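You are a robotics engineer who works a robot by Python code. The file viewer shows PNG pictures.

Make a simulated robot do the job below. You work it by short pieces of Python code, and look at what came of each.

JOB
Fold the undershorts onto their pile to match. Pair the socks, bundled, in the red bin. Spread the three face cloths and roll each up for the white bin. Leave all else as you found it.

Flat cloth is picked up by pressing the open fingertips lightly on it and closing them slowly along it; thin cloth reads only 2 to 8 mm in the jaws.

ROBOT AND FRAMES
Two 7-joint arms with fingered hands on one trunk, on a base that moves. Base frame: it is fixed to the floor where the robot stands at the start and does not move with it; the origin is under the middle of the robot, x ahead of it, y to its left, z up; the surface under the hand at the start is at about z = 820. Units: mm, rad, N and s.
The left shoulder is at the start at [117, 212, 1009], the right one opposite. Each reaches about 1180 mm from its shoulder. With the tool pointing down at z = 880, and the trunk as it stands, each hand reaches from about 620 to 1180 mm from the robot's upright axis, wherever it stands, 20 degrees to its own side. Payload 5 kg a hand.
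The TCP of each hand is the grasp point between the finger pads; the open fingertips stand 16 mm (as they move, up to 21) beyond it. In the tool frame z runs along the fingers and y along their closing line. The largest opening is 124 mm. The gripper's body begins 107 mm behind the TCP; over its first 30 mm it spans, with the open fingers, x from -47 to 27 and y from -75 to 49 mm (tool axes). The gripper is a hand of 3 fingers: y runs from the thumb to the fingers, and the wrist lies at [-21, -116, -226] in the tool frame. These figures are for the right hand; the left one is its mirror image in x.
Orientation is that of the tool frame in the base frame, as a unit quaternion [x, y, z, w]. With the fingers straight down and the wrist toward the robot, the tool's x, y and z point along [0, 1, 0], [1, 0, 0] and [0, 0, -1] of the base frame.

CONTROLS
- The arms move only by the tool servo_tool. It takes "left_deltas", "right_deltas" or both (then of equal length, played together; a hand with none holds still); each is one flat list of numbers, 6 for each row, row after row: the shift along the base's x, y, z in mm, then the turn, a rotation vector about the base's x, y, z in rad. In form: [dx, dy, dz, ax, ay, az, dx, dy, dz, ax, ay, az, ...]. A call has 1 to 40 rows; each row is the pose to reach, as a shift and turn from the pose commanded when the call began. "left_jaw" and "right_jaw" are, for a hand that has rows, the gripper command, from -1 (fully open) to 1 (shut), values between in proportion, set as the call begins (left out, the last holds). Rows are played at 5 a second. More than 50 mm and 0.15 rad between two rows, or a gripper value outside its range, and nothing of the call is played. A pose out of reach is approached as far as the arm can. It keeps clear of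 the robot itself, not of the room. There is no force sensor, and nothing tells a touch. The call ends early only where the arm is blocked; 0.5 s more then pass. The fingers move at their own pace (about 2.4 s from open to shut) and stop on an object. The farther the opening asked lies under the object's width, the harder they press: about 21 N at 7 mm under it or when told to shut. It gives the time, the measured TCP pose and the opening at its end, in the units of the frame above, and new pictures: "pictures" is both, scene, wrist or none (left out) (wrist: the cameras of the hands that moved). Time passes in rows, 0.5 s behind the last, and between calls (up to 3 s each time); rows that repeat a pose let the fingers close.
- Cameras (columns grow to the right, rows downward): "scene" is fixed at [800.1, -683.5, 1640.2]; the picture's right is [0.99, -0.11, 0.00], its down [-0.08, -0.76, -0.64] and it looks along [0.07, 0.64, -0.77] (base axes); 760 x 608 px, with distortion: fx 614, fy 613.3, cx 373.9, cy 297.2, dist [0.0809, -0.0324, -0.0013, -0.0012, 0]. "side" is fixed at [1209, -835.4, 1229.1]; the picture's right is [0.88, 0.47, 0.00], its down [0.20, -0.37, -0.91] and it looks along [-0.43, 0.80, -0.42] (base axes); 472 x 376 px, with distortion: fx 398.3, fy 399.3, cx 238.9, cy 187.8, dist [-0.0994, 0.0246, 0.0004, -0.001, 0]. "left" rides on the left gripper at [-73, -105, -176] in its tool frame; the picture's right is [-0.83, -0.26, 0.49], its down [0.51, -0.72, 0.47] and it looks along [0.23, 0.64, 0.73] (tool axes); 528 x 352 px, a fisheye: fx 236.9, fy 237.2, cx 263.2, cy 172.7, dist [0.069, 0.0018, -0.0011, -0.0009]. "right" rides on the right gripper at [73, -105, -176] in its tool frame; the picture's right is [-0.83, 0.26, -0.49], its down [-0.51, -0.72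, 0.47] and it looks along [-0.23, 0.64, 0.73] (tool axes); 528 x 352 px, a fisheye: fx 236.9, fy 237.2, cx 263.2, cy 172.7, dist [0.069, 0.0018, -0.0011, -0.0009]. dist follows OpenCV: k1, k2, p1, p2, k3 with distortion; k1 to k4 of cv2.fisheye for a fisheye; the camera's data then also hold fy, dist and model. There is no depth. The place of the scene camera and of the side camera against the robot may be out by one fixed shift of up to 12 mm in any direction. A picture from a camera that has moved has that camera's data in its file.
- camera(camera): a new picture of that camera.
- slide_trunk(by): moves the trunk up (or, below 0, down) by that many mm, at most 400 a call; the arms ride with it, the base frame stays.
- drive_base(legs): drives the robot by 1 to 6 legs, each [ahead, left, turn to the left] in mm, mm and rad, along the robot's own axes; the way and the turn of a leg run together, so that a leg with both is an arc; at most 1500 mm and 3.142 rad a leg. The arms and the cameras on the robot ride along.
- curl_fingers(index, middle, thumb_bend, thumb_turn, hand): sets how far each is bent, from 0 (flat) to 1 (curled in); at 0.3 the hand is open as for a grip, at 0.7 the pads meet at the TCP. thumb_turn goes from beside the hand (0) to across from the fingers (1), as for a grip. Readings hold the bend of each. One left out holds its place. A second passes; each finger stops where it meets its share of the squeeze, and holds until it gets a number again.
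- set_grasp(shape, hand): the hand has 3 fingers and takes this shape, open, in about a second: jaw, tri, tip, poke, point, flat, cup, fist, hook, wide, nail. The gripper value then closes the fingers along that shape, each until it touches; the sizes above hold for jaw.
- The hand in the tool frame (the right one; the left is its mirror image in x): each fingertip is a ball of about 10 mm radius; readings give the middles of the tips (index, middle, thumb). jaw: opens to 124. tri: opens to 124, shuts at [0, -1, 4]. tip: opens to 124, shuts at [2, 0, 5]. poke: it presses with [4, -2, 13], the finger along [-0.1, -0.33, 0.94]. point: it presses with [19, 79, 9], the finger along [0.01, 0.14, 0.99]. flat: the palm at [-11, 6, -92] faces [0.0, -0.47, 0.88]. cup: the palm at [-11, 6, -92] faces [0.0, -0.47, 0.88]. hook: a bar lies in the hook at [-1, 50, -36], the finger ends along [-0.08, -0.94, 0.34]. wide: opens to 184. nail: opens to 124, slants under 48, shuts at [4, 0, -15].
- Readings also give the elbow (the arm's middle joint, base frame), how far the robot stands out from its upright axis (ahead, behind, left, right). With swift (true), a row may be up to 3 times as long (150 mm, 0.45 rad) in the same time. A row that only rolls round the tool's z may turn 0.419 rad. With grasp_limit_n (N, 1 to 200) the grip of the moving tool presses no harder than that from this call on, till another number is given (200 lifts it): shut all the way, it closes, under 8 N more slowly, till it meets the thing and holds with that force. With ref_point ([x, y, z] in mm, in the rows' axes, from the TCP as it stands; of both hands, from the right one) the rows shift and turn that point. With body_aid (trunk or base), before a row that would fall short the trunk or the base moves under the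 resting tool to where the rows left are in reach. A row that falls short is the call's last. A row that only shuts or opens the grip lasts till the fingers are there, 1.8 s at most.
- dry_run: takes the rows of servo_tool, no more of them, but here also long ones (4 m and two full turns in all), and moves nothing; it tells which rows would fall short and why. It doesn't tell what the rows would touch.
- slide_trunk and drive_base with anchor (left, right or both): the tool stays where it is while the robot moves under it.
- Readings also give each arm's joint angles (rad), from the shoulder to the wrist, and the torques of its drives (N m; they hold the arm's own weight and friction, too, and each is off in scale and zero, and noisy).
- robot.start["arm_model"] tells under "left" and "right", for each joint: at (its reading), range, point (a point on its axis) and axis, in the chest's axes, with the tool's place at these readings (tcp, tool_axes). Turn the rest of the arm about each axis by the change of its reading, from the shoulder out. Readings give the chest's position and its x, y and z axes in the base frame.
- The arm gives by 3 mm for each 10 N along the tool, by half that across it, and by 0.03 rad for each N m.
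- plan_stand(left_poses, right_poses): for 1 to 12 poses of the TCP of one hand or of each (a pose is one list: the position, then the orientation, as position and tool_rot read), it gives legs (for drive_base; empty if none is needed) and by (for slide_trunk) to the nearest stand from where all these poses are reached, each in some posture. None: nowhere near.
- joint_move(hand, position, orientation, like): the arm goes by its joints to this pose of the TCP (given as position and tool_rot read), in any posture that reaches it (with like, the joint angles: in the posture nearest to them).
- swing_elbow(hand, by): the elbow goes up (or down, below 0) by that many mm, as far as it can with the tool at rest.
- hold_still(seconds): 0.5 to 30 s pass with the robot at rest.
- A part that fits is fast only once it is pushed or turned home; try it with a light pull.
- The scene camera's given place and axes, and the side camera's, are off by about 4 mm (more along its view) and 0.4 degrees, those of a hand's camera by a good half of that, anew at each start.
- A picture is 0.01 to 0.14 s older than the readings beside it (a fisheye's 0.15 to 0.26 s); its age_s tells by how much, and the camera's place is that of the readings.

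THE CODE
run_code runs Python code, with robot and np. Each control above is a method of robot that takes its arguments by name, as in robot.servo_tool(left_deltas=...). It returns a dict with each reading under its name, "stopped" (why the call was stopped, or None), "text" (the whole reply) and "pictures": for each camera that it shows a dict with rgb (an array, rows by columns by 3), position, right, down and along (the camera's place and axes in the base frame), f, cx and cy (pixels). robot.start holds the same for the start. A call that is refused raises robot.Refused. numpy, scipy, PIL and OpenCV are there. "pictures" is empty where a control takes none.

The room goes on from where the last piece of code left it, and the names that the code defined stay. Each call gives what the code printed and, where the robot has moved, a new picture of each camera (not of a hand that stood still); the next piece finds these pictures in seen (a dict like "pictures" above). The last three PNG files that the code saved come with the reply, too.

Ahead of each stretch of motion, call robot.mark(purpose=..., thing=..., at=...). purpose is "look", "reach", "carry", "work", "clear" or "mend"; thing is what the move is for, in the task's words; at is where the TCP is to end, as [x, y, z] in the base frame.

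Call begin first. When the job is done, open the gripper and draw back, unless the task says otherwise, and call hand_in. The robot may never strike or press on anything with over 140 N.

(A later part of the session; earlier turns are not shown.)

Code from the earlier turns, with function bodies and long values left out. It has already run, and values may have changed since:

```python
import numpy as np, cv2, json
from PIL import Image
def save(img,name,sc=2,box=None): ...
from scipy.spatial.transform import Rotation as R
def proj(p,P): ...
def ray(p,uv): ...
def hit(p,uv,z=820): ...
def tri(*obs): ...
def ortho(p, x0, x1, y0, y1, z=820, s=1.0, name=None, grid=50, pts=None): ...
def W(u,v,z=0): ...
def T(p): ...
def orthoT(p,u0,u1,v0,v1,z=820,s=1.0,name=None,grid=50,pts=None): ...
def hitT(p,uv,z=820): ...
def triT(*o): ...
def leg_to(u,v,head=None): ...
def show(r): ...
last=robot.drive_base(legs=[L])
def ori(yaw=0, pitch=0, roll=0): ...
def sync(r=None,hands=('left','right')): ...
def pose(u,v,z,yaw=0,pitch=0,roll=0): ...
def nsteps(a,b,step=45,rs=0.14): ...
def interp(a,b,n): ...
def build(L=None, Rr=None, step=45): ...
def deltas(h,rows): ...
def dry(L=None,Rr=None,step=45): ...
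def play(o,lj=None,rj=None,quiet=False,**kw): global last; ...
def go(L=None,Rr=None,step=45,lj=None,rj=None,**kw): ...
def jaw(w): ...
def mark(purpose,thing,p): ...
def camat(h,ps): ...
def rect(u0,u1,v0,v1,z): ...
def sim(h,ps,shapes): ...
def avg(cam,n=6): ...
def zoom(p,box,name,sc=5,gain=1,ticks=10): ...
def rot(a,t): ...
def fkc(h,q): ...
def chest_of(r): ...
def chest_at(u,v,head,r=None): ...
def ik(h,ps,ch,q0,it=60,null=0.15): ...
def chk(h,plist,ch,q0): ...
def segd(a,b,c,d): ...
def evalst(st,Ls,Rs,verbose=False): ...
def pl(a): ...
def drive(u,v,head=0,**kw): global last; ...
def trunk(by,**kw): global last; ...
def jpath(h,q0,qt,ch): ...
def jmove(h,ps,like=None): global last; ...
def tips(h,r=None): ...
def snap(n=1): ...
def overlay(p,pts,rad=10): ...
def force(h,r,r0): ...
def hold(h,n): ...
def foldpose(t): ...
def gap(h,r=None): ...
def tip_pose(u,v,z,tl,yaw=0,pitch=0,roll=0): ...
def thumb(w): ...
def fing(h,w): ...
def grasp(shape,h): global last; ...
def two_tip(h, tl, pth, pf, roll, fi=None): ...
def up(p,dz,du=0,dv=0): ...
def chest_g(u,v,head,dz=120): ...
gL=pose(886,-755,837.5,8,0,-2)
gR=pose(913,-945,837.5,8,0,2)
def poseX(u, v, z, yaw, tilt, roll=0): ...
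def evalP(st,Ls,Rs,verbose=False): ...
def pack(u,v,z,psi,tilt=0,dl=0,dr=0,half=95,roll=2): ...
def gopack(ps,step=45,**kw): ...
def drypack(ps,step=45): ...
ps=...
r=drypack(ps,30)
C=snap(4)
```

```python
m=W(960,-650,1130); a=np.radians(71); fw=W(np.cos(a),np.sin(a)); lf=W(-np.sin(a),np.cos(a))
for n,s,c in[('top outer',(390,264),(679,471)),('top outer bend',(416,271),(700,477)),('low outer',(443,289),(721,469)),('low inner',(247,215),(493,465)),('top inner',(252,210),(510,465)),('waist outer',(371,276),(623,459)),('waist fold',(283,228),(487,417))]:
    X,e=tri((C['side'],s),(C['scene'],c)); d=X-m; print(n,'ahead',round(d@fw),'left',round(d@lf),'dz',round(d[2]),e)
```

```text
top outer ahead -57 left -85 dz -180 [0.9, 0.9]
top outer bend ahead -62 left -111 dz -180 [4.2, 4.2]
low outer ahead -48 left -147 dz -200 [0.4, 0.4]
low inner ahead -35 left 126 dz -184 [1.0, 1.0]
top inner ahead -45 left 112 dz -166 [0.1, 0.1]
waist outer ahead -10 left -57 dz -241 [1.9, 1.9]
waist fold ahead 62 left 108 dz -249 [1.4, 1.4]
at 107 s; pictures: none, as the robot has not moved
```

```python
QL=np.array(last['left_joint angles']); QRf=np.array(last['right_joint angles'])
def lay(u,v,z,t): return pack(u,v,z,90,t,-14,-4,94)
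PL=[lay(815,-1165,1085,15),lay(815,-1170,1008,25),lay(772,-1240,990,25),lay(775,-1320,950,25),lay(777,-1420,912,25),lay(777,-1535,882,25),lay(777,-1600,885,25)]
for st in[(80,-1750,28,120),(70,-1700,27,120),(60,-1720,30,120),(40,-1700,25,120)]:
    print(st,evalP(st,[p[0] for p in PL],[p[1] for p in PL]))
evalP((60,-1720,28,120),[p[0] for p in PL],[p[1] for p in PL],True)
```

```text
(80, -1750, 28, 120) (0, 0.96, [648.0, -2090.0, 926.0], [623.0, -2136.0, 929.0])
(70, -1700, 27, 120) (0, 0.98, [621.0, -2069.0, 924.0], [594.0, -2110.0, 926.0])
(60, -1720, 30, 120) (0, 0.98, [624.0, -2072.0, 927.0], [598.0, -2114.0, 930.0])
(40, -1700, 25, 120) (0, 0.98, [598.0, -2045.0, 917.0], [575.0, -2086.0, 917.0])
0 [ 2.55  0.57 -1.78  1.71  1.03 -1.84  1.81] [  282. -1101.  1281.] | 0 [ 2.13  0.16 -1.01  0.78  1.59 -1.13 -0.48] [  685. -1679.  1133.]
0 [ 2.48  0.52 -1.9   1.78  0.87 -1.88  1.94] [  310. -1110.  1254.] | 0 [ 1.92  0.25 -0.92  0.98  1.58 -0.95 -0.53] [  692. -1724.  1039.]
0 [ 2.57  0.45 -2.01  1.93  1.01 -1.92  2.16] [  324. -1136.  1293.] | 0 [ 1.81  0.43 -0.91  1.32  1.51 -0.94 -0.36] [  700. -1815.   996.]
0 [ 2.59  0.27 -2.09  1.93  1.15 -1.9   2.35] [  381. -1200.  1310.] | 0 [ 1.69  0.57 -0.85  1.46  1.54 -0.94 -0.4 ] [  689. -1890.   960.]
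0 [ 2.59  0.05 -2.12  1.89  1.3  -1.89  2.52] [  440. -1288.  1311.] | 0 [ 1.54  0.73 -0.75  1.59  1.62 -0.95 -0.49] [  664. -1978.   934.]
0 [ 2.55 -0.18 -2.09  1.78  1.42 -1.92  2.63] [  484. -1387.  1289.] | 0 [ 1.35  0.89 -0.61  1.68  1.75 -0.97 -0.63] [  622. -2069.   923.]
0 [ 2.55 -0.29 -2.05  1.7   1.49 -1.96  2.65] [  496. -1441.  1282.] | 0 [ 1.24  0.97 -0.48  1.71  1.82 -1.02 -0.7 ] [  597. -2111.   925.]
at 107 s; pictures: none, as the robot has not moved
```

```python
drive(75,-1735,28)
print(gap('left'),gap('right'))
r=drypack(PL,25)
C=snap(3)
orthoT(C['right'],550,1300,-1700,-900,z=852,name='a.png',s=1.3)
orthoT(C['left'],550,1300,-1700,-900,z=852,name='b.png',s=1.3)
```

```text
t 115.7 stop None base [   77. -1729.] 0.49
  left [  680.  -1211.4  1129.1] w 1.6 j [2.555, 0.689, -1.604, 1.798, 1.265, -1.854, 1.768] elb [  246. -1081.  1278.]
  right [  866.3 -1212.4  1128.8] w 0.0 j [2.26, 0.187, -1.159, 0.902, 1.583, -1.351, -0.269] elb [  699. -1696.  1192.]
[23.5 30.1] [25.2 31.1]
every row is in reach
left fingertips at the last pose, as now bent (base frame): [[1118.0, -1337.0, 881.0], [1094.0, -1336.0, 885.0], [1110.0, -1358.0, 874.0]]
right fingertips at the last pose, as now bent (base frame): [[1282.0, -1284.0, 883.0], [1305.0, -1279.0, 882.0], [1292.0, -1305.0, 873.0]]
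at 117 s; pictures: scene, right, left, side, a.png, b.png
```

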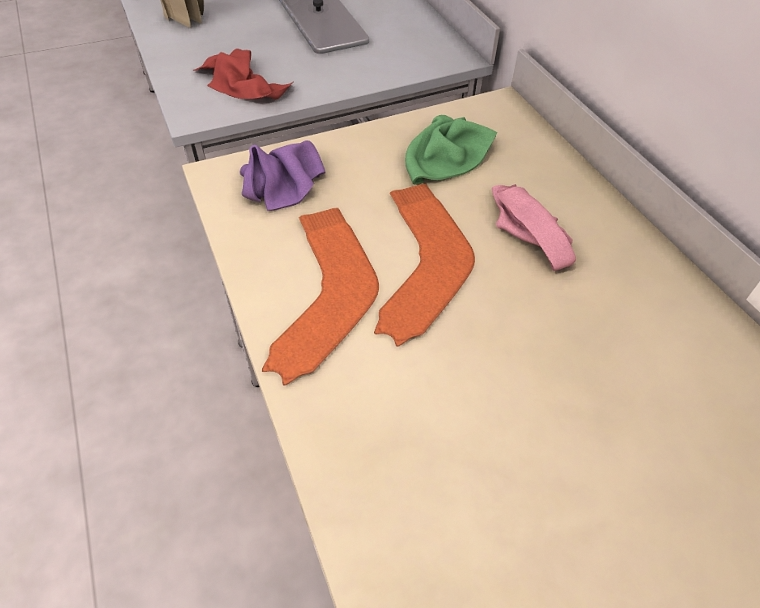

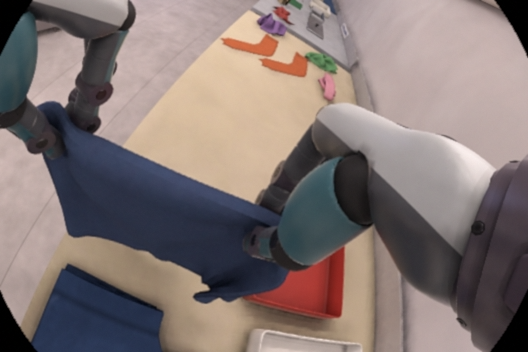

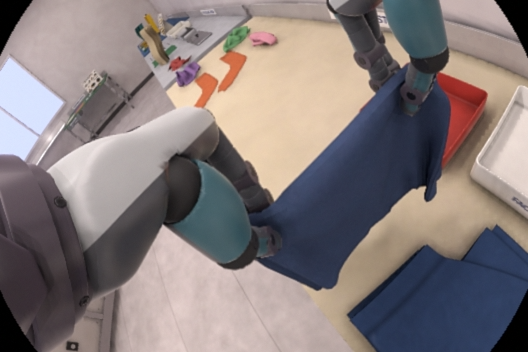

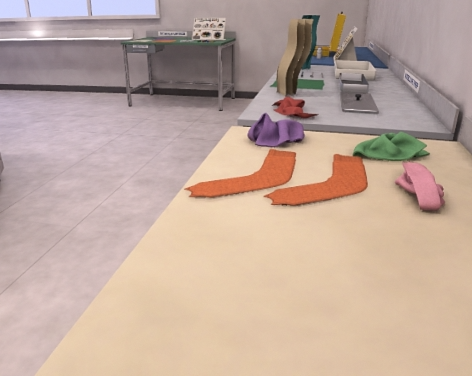

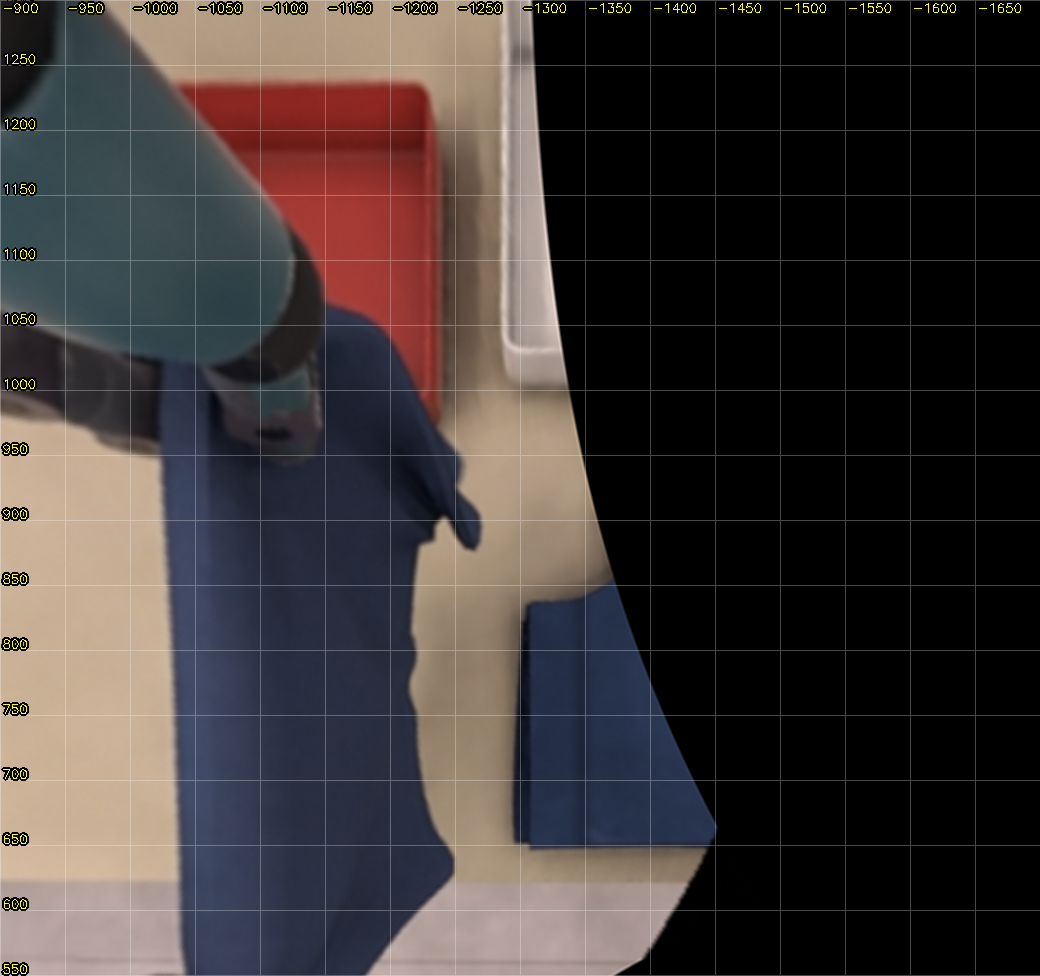

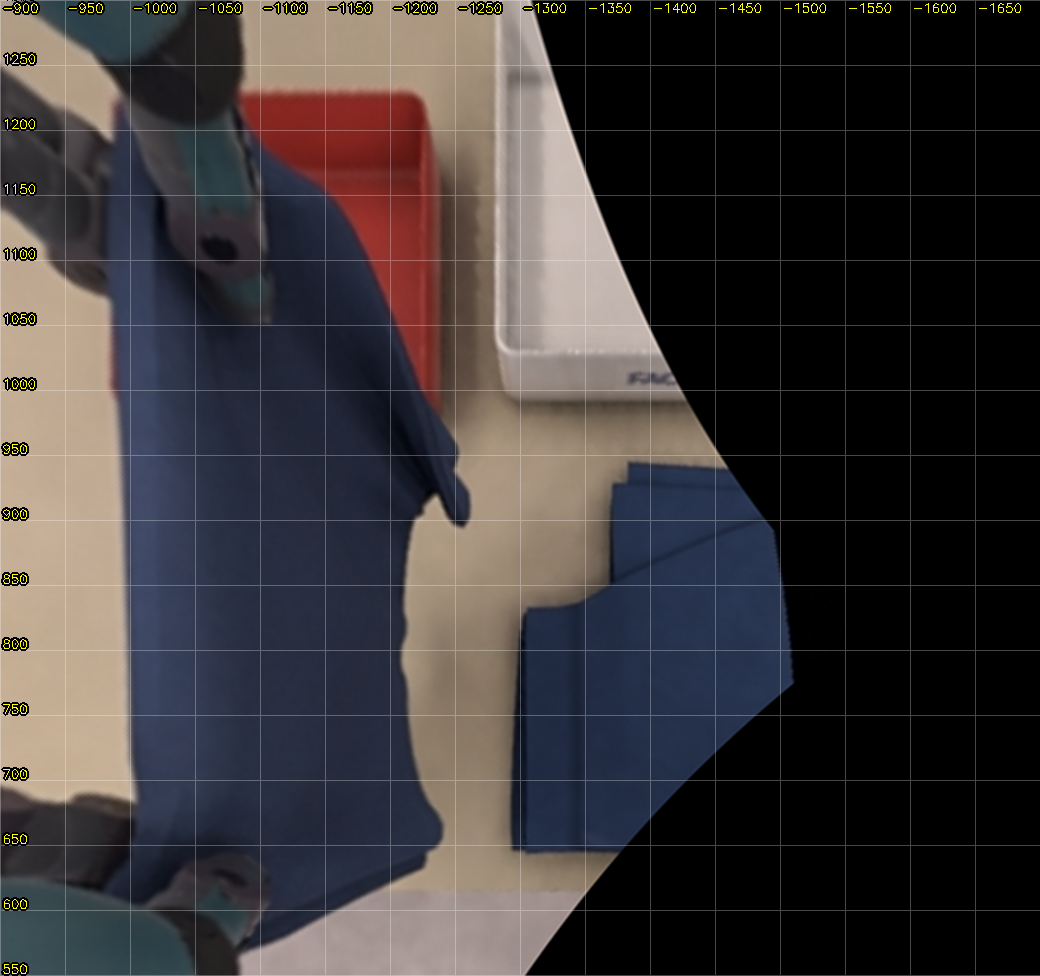

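```python
gopack(PL[:3],20)
print(gap('left'),gap('right'))
C=snap(3)
zoom(C['left'],(200,40,528,352),'a.png',3.5,2.2)
zoom(C['right'],(0,40,330,352),'b.png',3.5,2.2)
```

```text
t 121.5 stop None base [   77. -1729.] 0.49
  left [  677.9 -1239.9   989.5] w 1.5 j [2.59, 0.48, -2.028, 1.974, 1.014, -1.913, 2.171] elb [  327. -1133.  1295.]
  right [  866.7 -1238.6   989.9] w 0.0 j [1.868, 0.463, -1.033, 1.351, 1.564, -0.859, -0.321] elb [  722. -1833.  1015.]
  err {'left': 0.5, 'right': 1.6}
[23.9 28.9] [23.9 30.3]
at 122 s; pictures: scene, right, left, side, a.png, b.png
```

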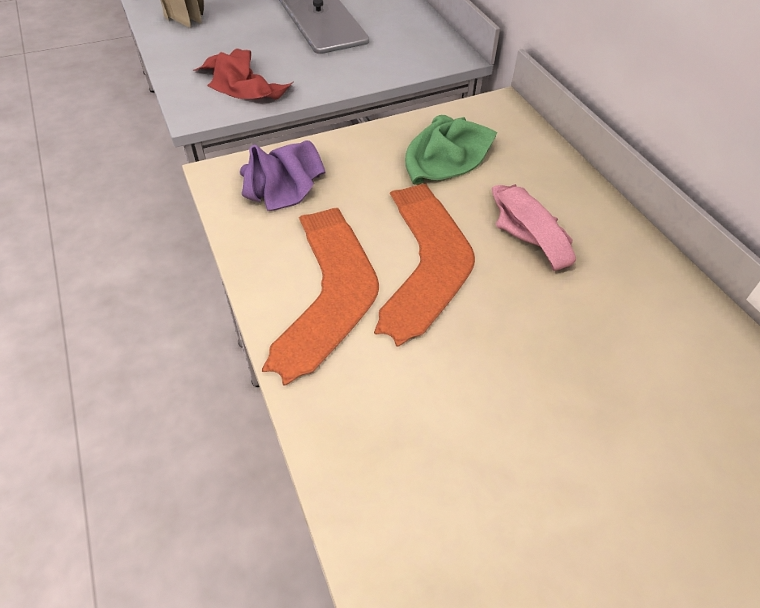

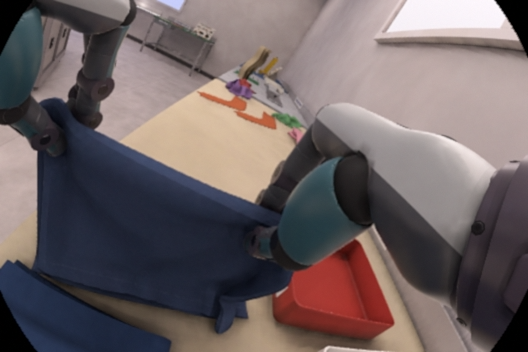

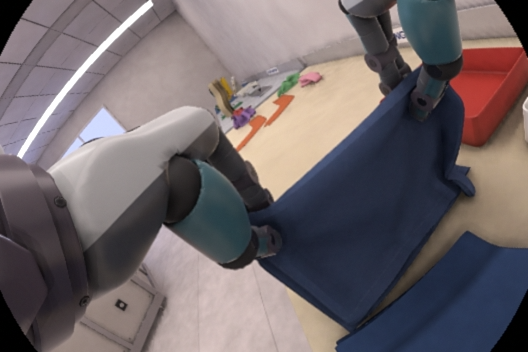

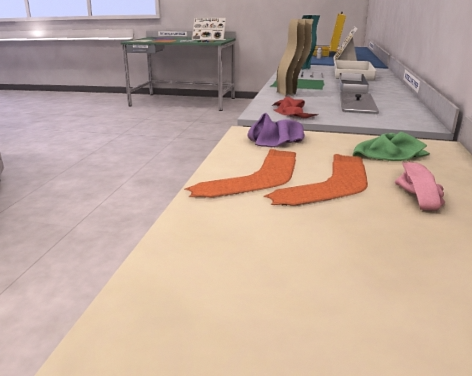

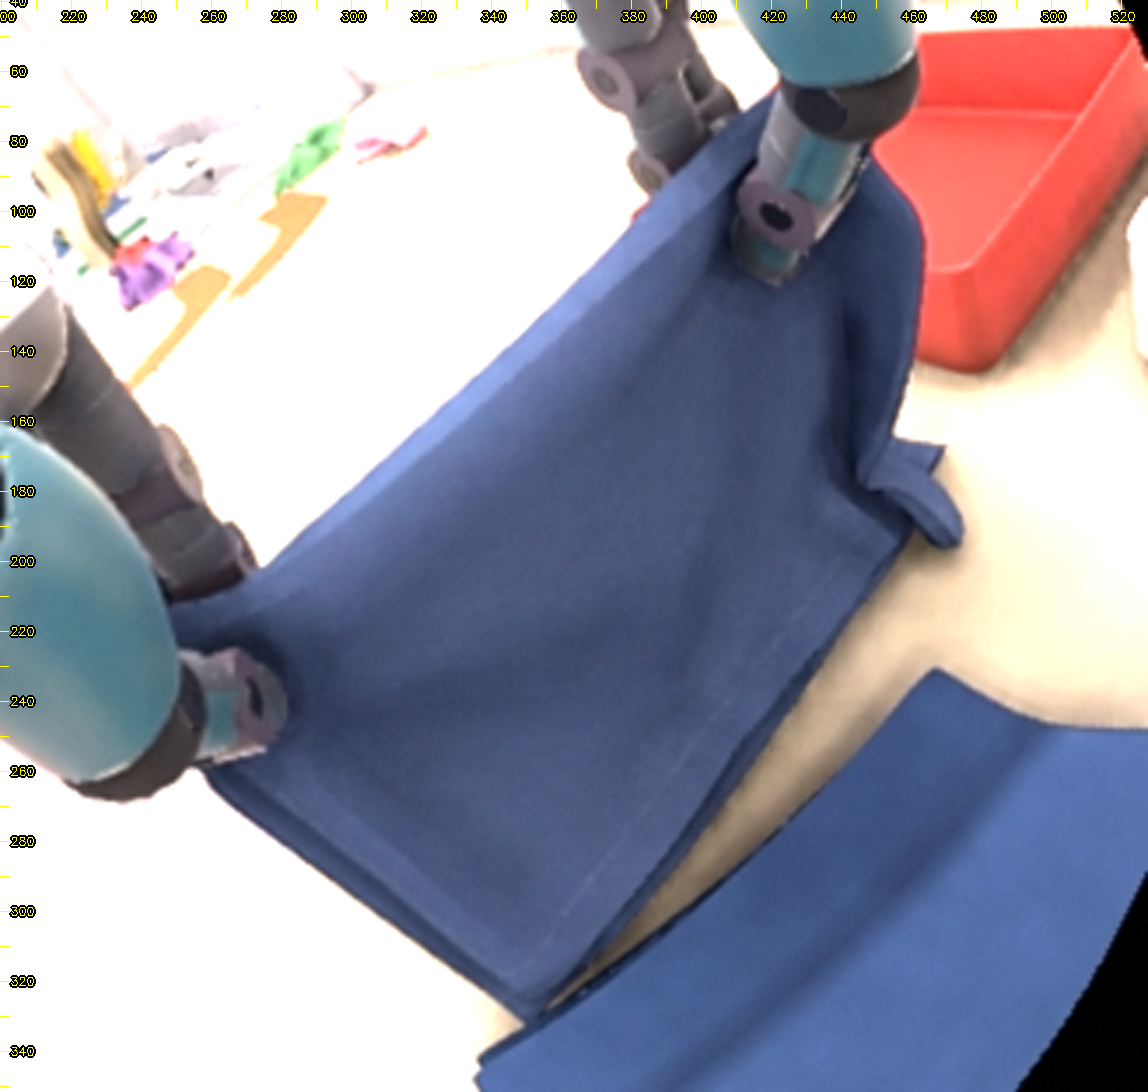

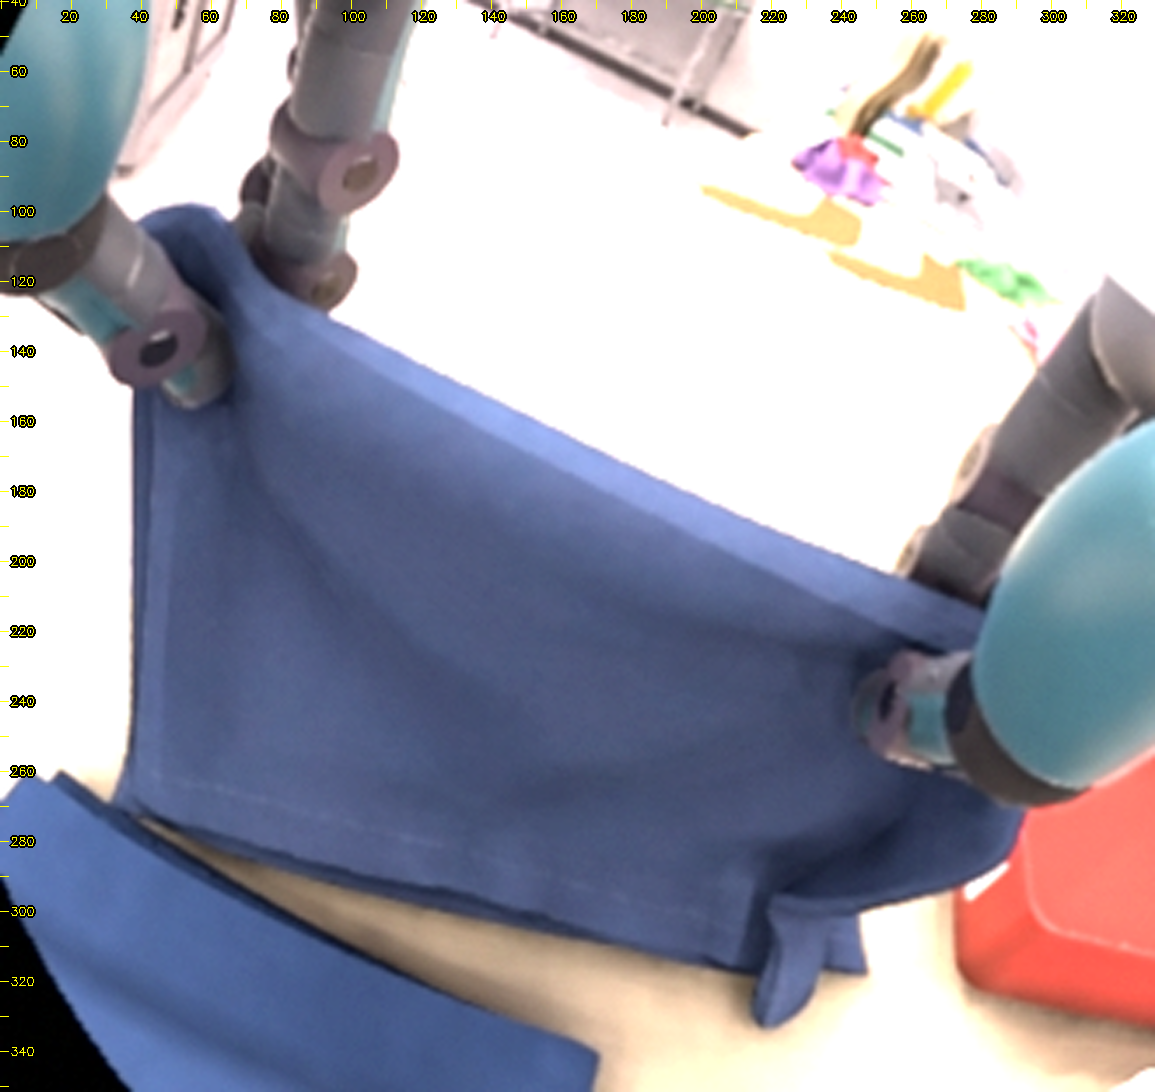

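```python
gopack([lay(774,-1260,1018,25),lay(776,-1340,1020,25),lay(778,-1400,995,25)],18)
print(gap('left'),gap('right'))
C=snap(3)
zoom(C['left'],(200,40,528,352),'a.png',3.5,2.2)
zoom(C['right'],(0,40,330,352),'b.png',3.5,2.2)
```

```text
t 124.5 stop None base [   77. -1729.] 0.49
  left [  683.8 -1400.7   995.4] w 1.5 j [2.691, 0.15, -2.047, 1.944, 1.325, -1.929, 2.417] elb [  407. -1265.  1355.]
  right [  872.9 -1399.2   995.6] w 0.0 j [1.761, 0.752, -0.927, 1.604, 1.677, -0.915, -0.367] elb [  709. -1978.  1004.]
  err {'left': 0.8, 'right': 1.3}
[23.9 28.9] [25. 31.]
at 125 s; pictures: scene, right, left, side, a.png, b.png
```

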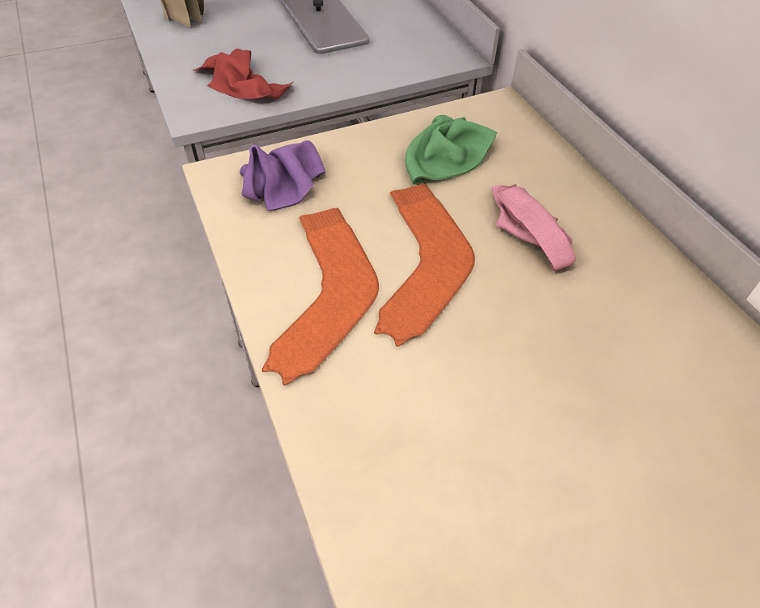

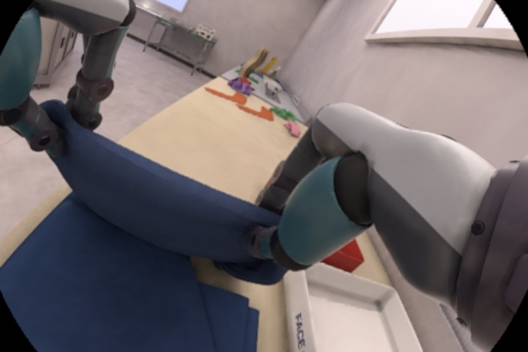

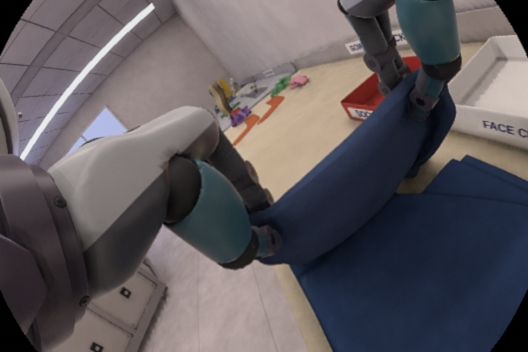

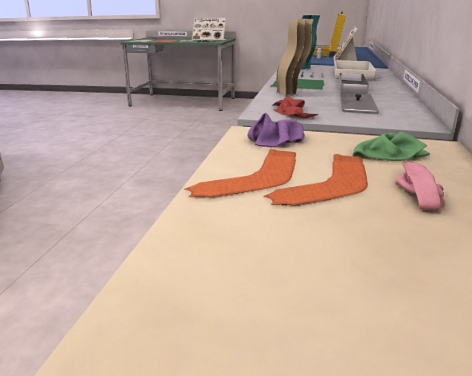

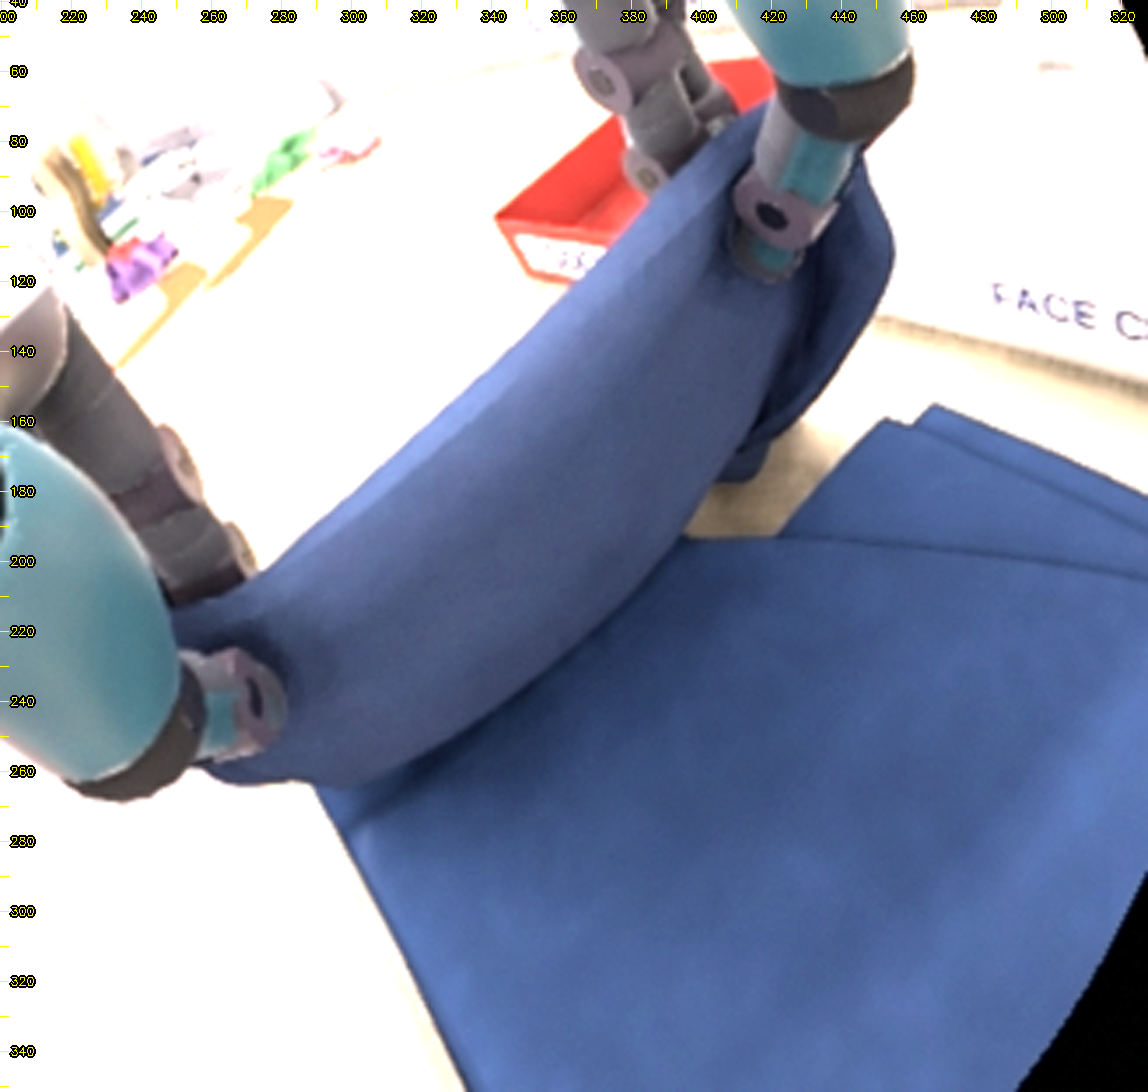

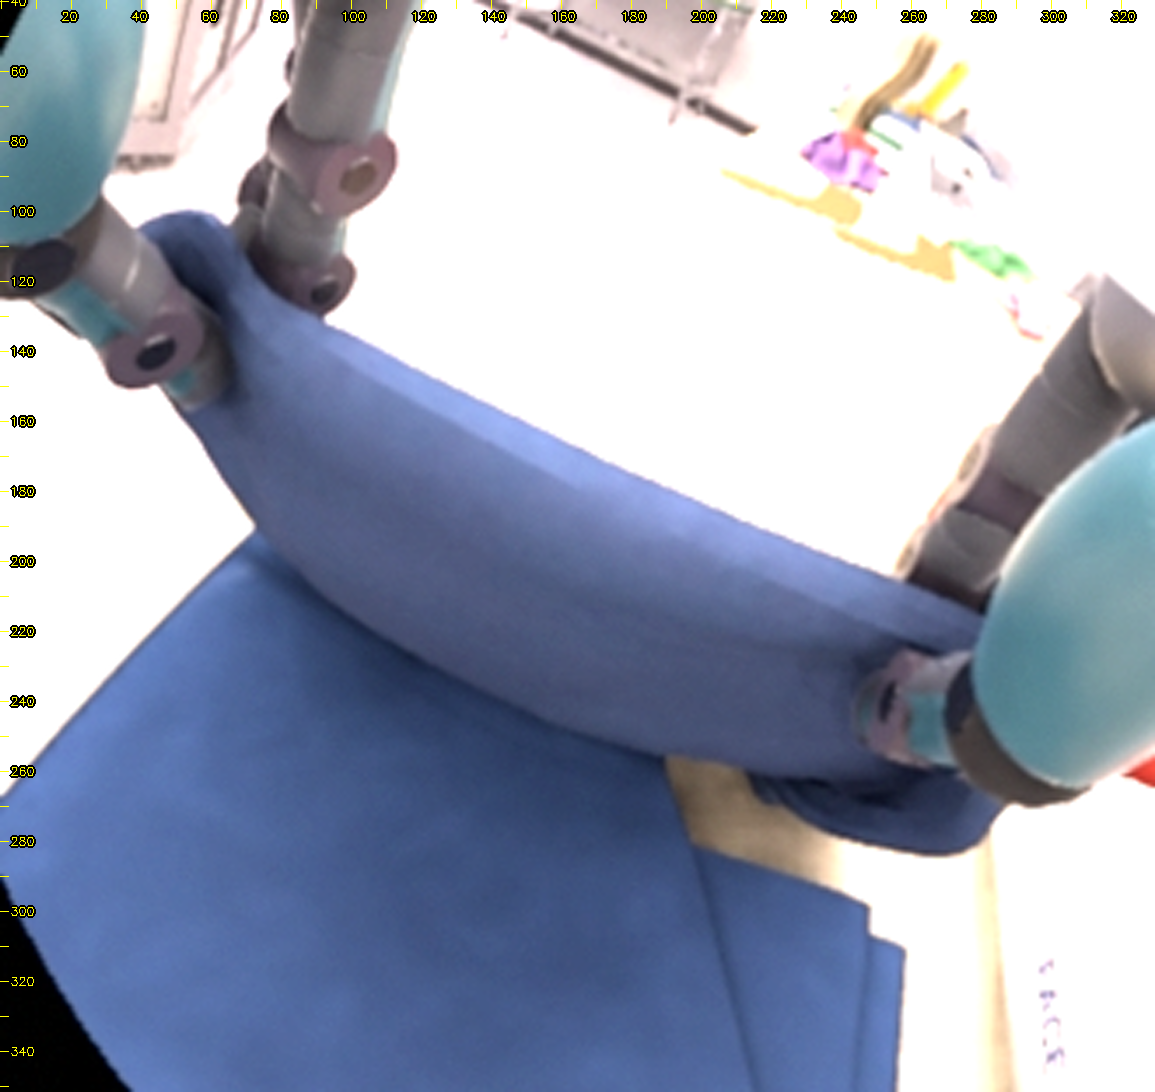

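```python
gopack([lay(790,-1440,962,25),lay(782,-1495,912,27),lay(779,-1528,884,30)],16)
print(gap('left'),gap('right'))
C=snap(3)
zoom(C['left'],(200,40,528,352),'a.png',3.5,2.2)
zoom(C['right'],(0,40,330,352),'b.png',3.5,2.2)
im1=orthoT(C['left'],550,1100,-1700,-1200,z=864,s=1.4);im2=orthoT(C['right'],550,1100,-1700,-1200,z=864,s=1.4)
Image.fromarray(np.hstack([im1,im2])).save('c.png')
```

```text
t 127.7 stop None base [   77. -1729.] 0.49
  left [  684.9 -1528.2   884.3] w 1.5 j [2.527, -0.18, -2.098, 1.805, 1.384, -2.009, 2.639] elb [  499. -1394.  1276.]
  right [  874.4 -1526.5   883.5] w 0.0 j [1.429, 0.977, -0.794, 1.707, 1.923, -0.768, -0.714] elb [  639. -2099.   955.]
  err {'left': 0.4, 'right': 2.1}
[23.9 28.9] [25. 31.]
at 128 s; pictures: scene, right, left, side, a.png, b.png, c.png
```

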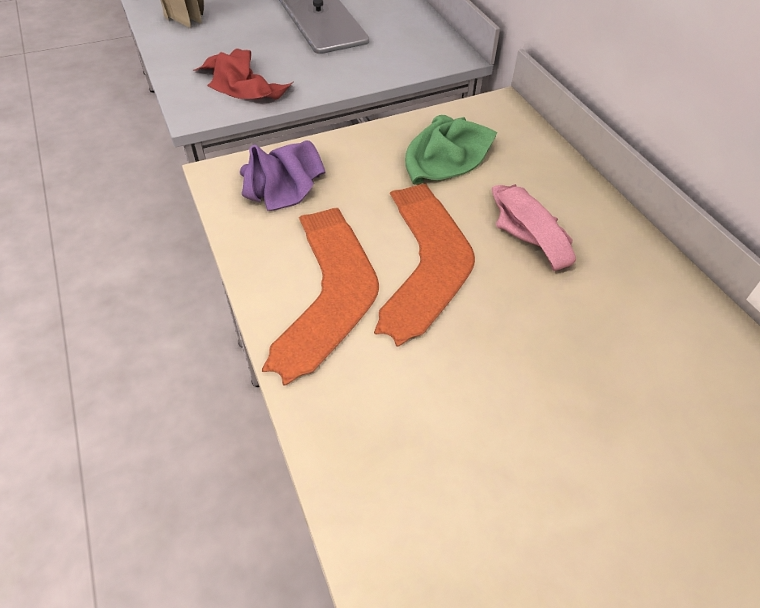

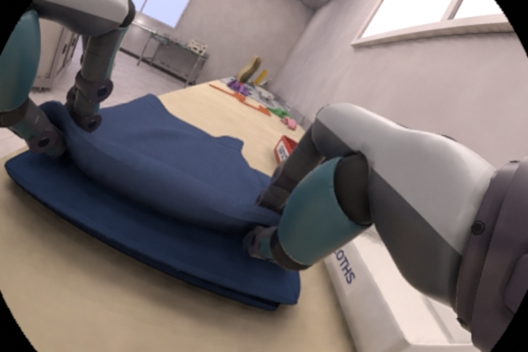

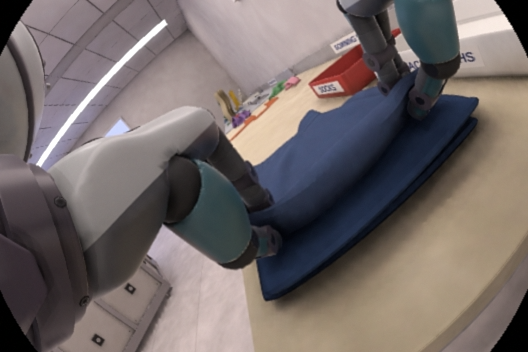

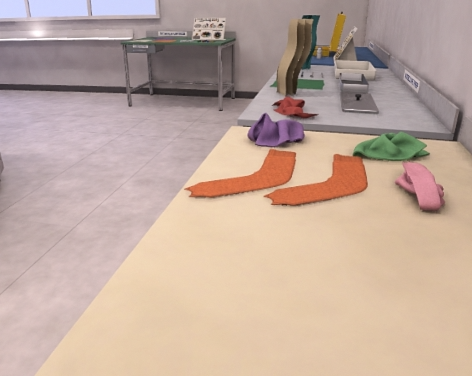

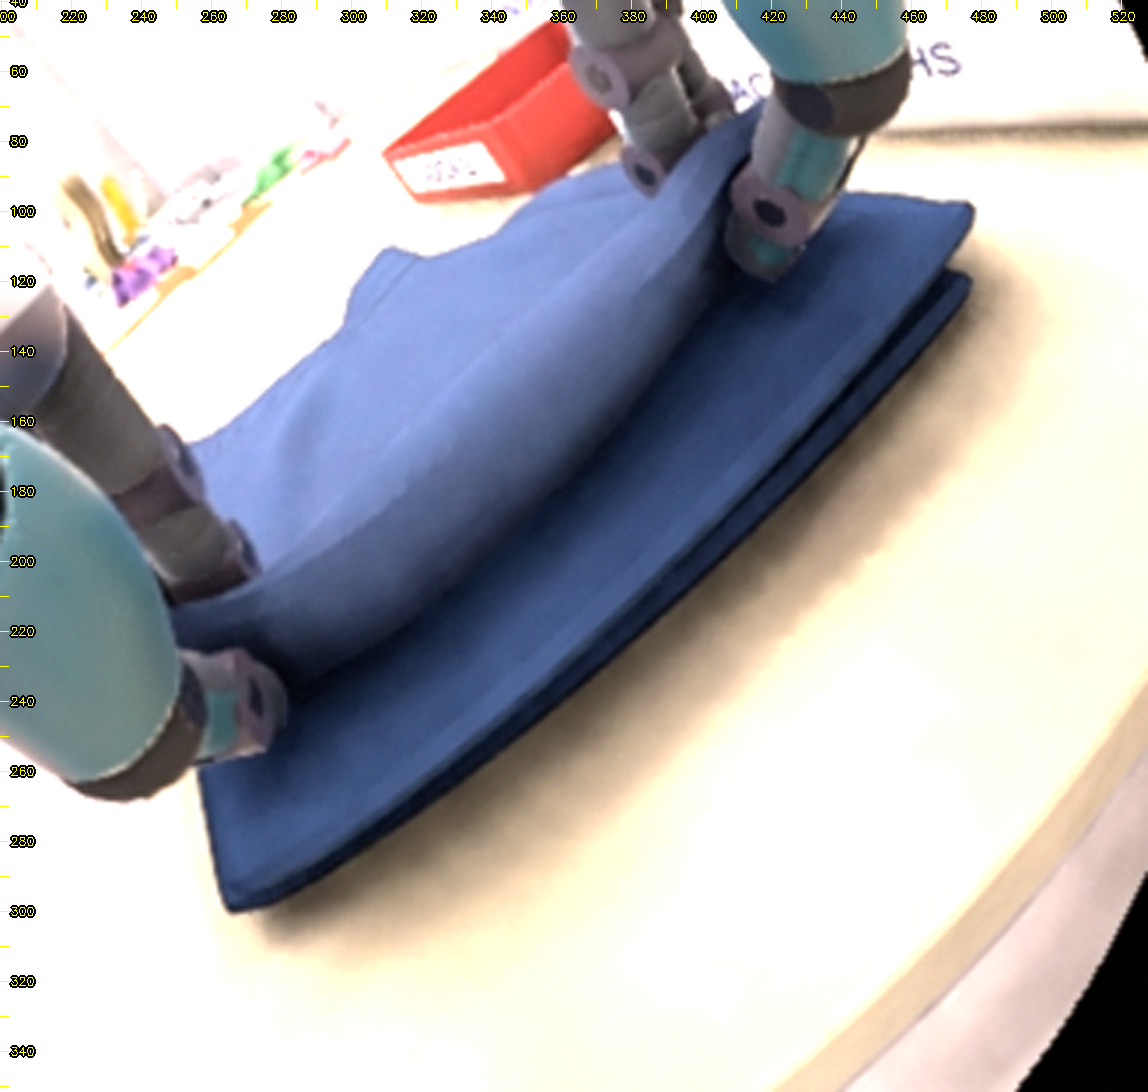

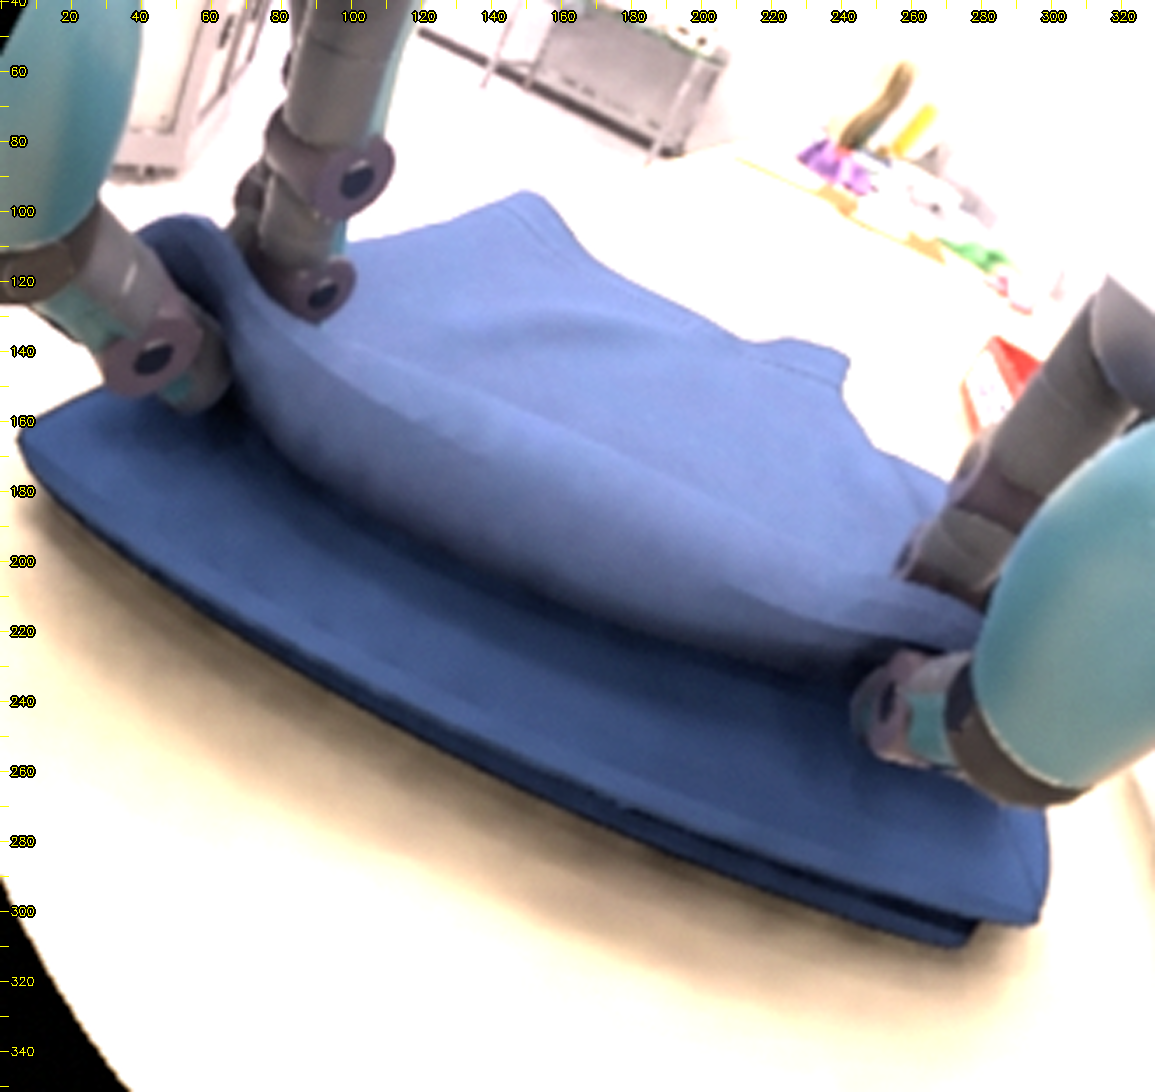

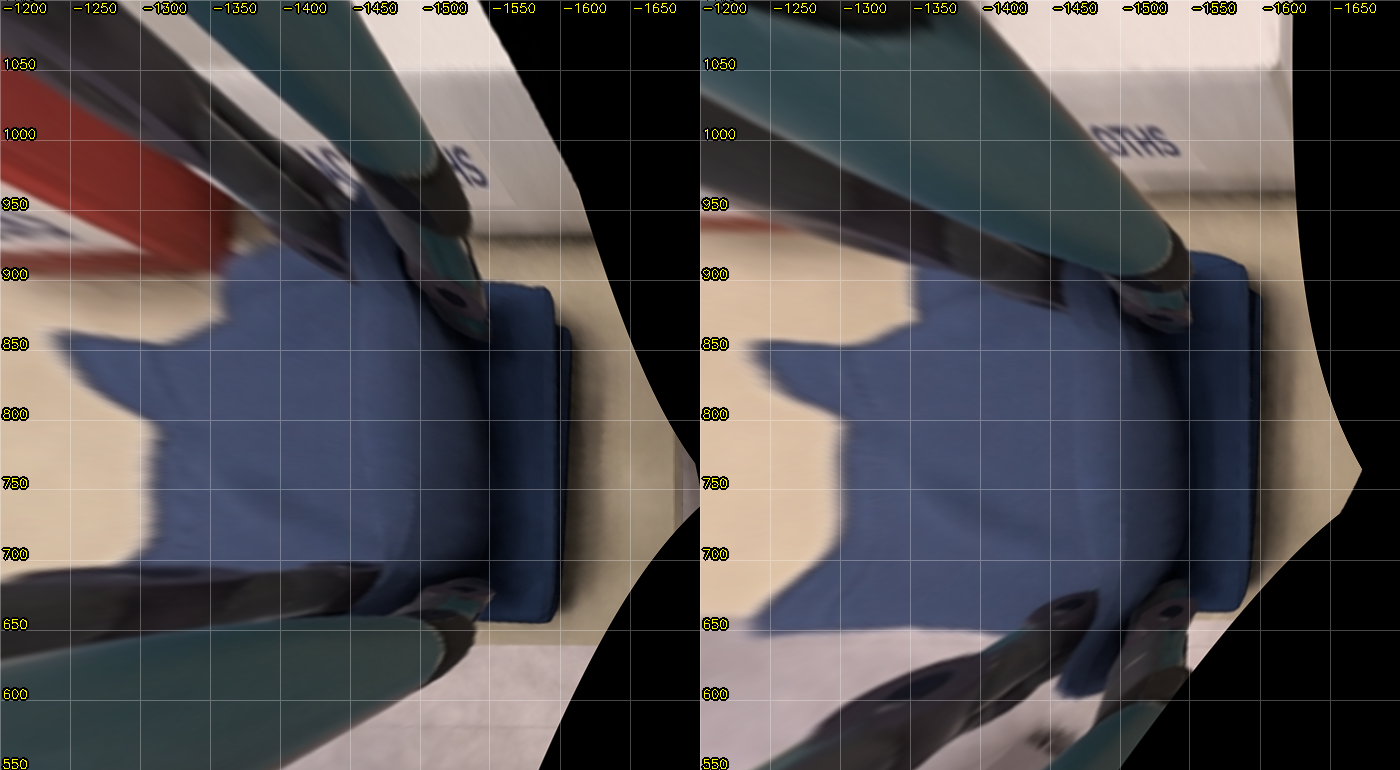

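```python
mark('clear','undershorts',pose(779,-1620,980))
a=[lay(779,-1532,885,29),lay(779,-1536,886,28),lay(779,-1540,886,28),lay(779,-1545,886,27)]
b=[lay(779,-1610,888,22),pack(785,-1640,930,90,15,-20,-6,98),pack(790,-1630,1000,88,5,-30,-10,110)]
r=drypack(a+b,20)
if 'short' not in r['text']:
    play({'left':[p[0] for p in a],'right':[p[1] for p in a]},jaw(46),jaw(46),quiet=True)
    gopack(b,[16,25,35])
C=snap(3)
im1=orthoT(C['left'],550,1100,-1700,-1200,z=864,s=1.4);im2=orthoT(C['right'],550,1100,-1700,-1200,z=864,s=1.4)
Image.fromarray(np.hstack([im1,im2])).save('c.png')
zoom(C['left'],(200,40,528,352),'a.png',3.5,2.2)
zoom(C['right'],(0,40,330,352),'b.png',3.5,2.2)
```

```text
every row is in reach
left fingertips at the last pose, as now bent (base frame): [[1123.0, -1366.0, 995.0], [1101.0, -1358.0, 997.0], [1110.0, -1385.0, 996.0]]
right fingertips at the last pose, as now bent (base frame): [[1320.0, -1308.0, 996.0], [1343.0, -1306.0, 996.0], [1327.0, -1332.0, 995.0]]
t 133.3 stop None base [   77. -1729.] 0.49
  left [  680.7 -1626.6  1000.3] w 46.1 j [2.613, -0.002, -1.747, 1.909, 1.443, -1.792, 2.353] elb [  456. -1324.  1334.]
  right [  900.3 -1636.    999.9] w 46.6 j [1.791, 1.068, -0.887, 1.705, 1.696, -1.257, -0.3] elb [  662. -2111.  1059.]
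  err {'left': 0.8, 'right': 2.2}
at 133 s; pictures: scene, right, left, side, c.png, a.png, b.png
```

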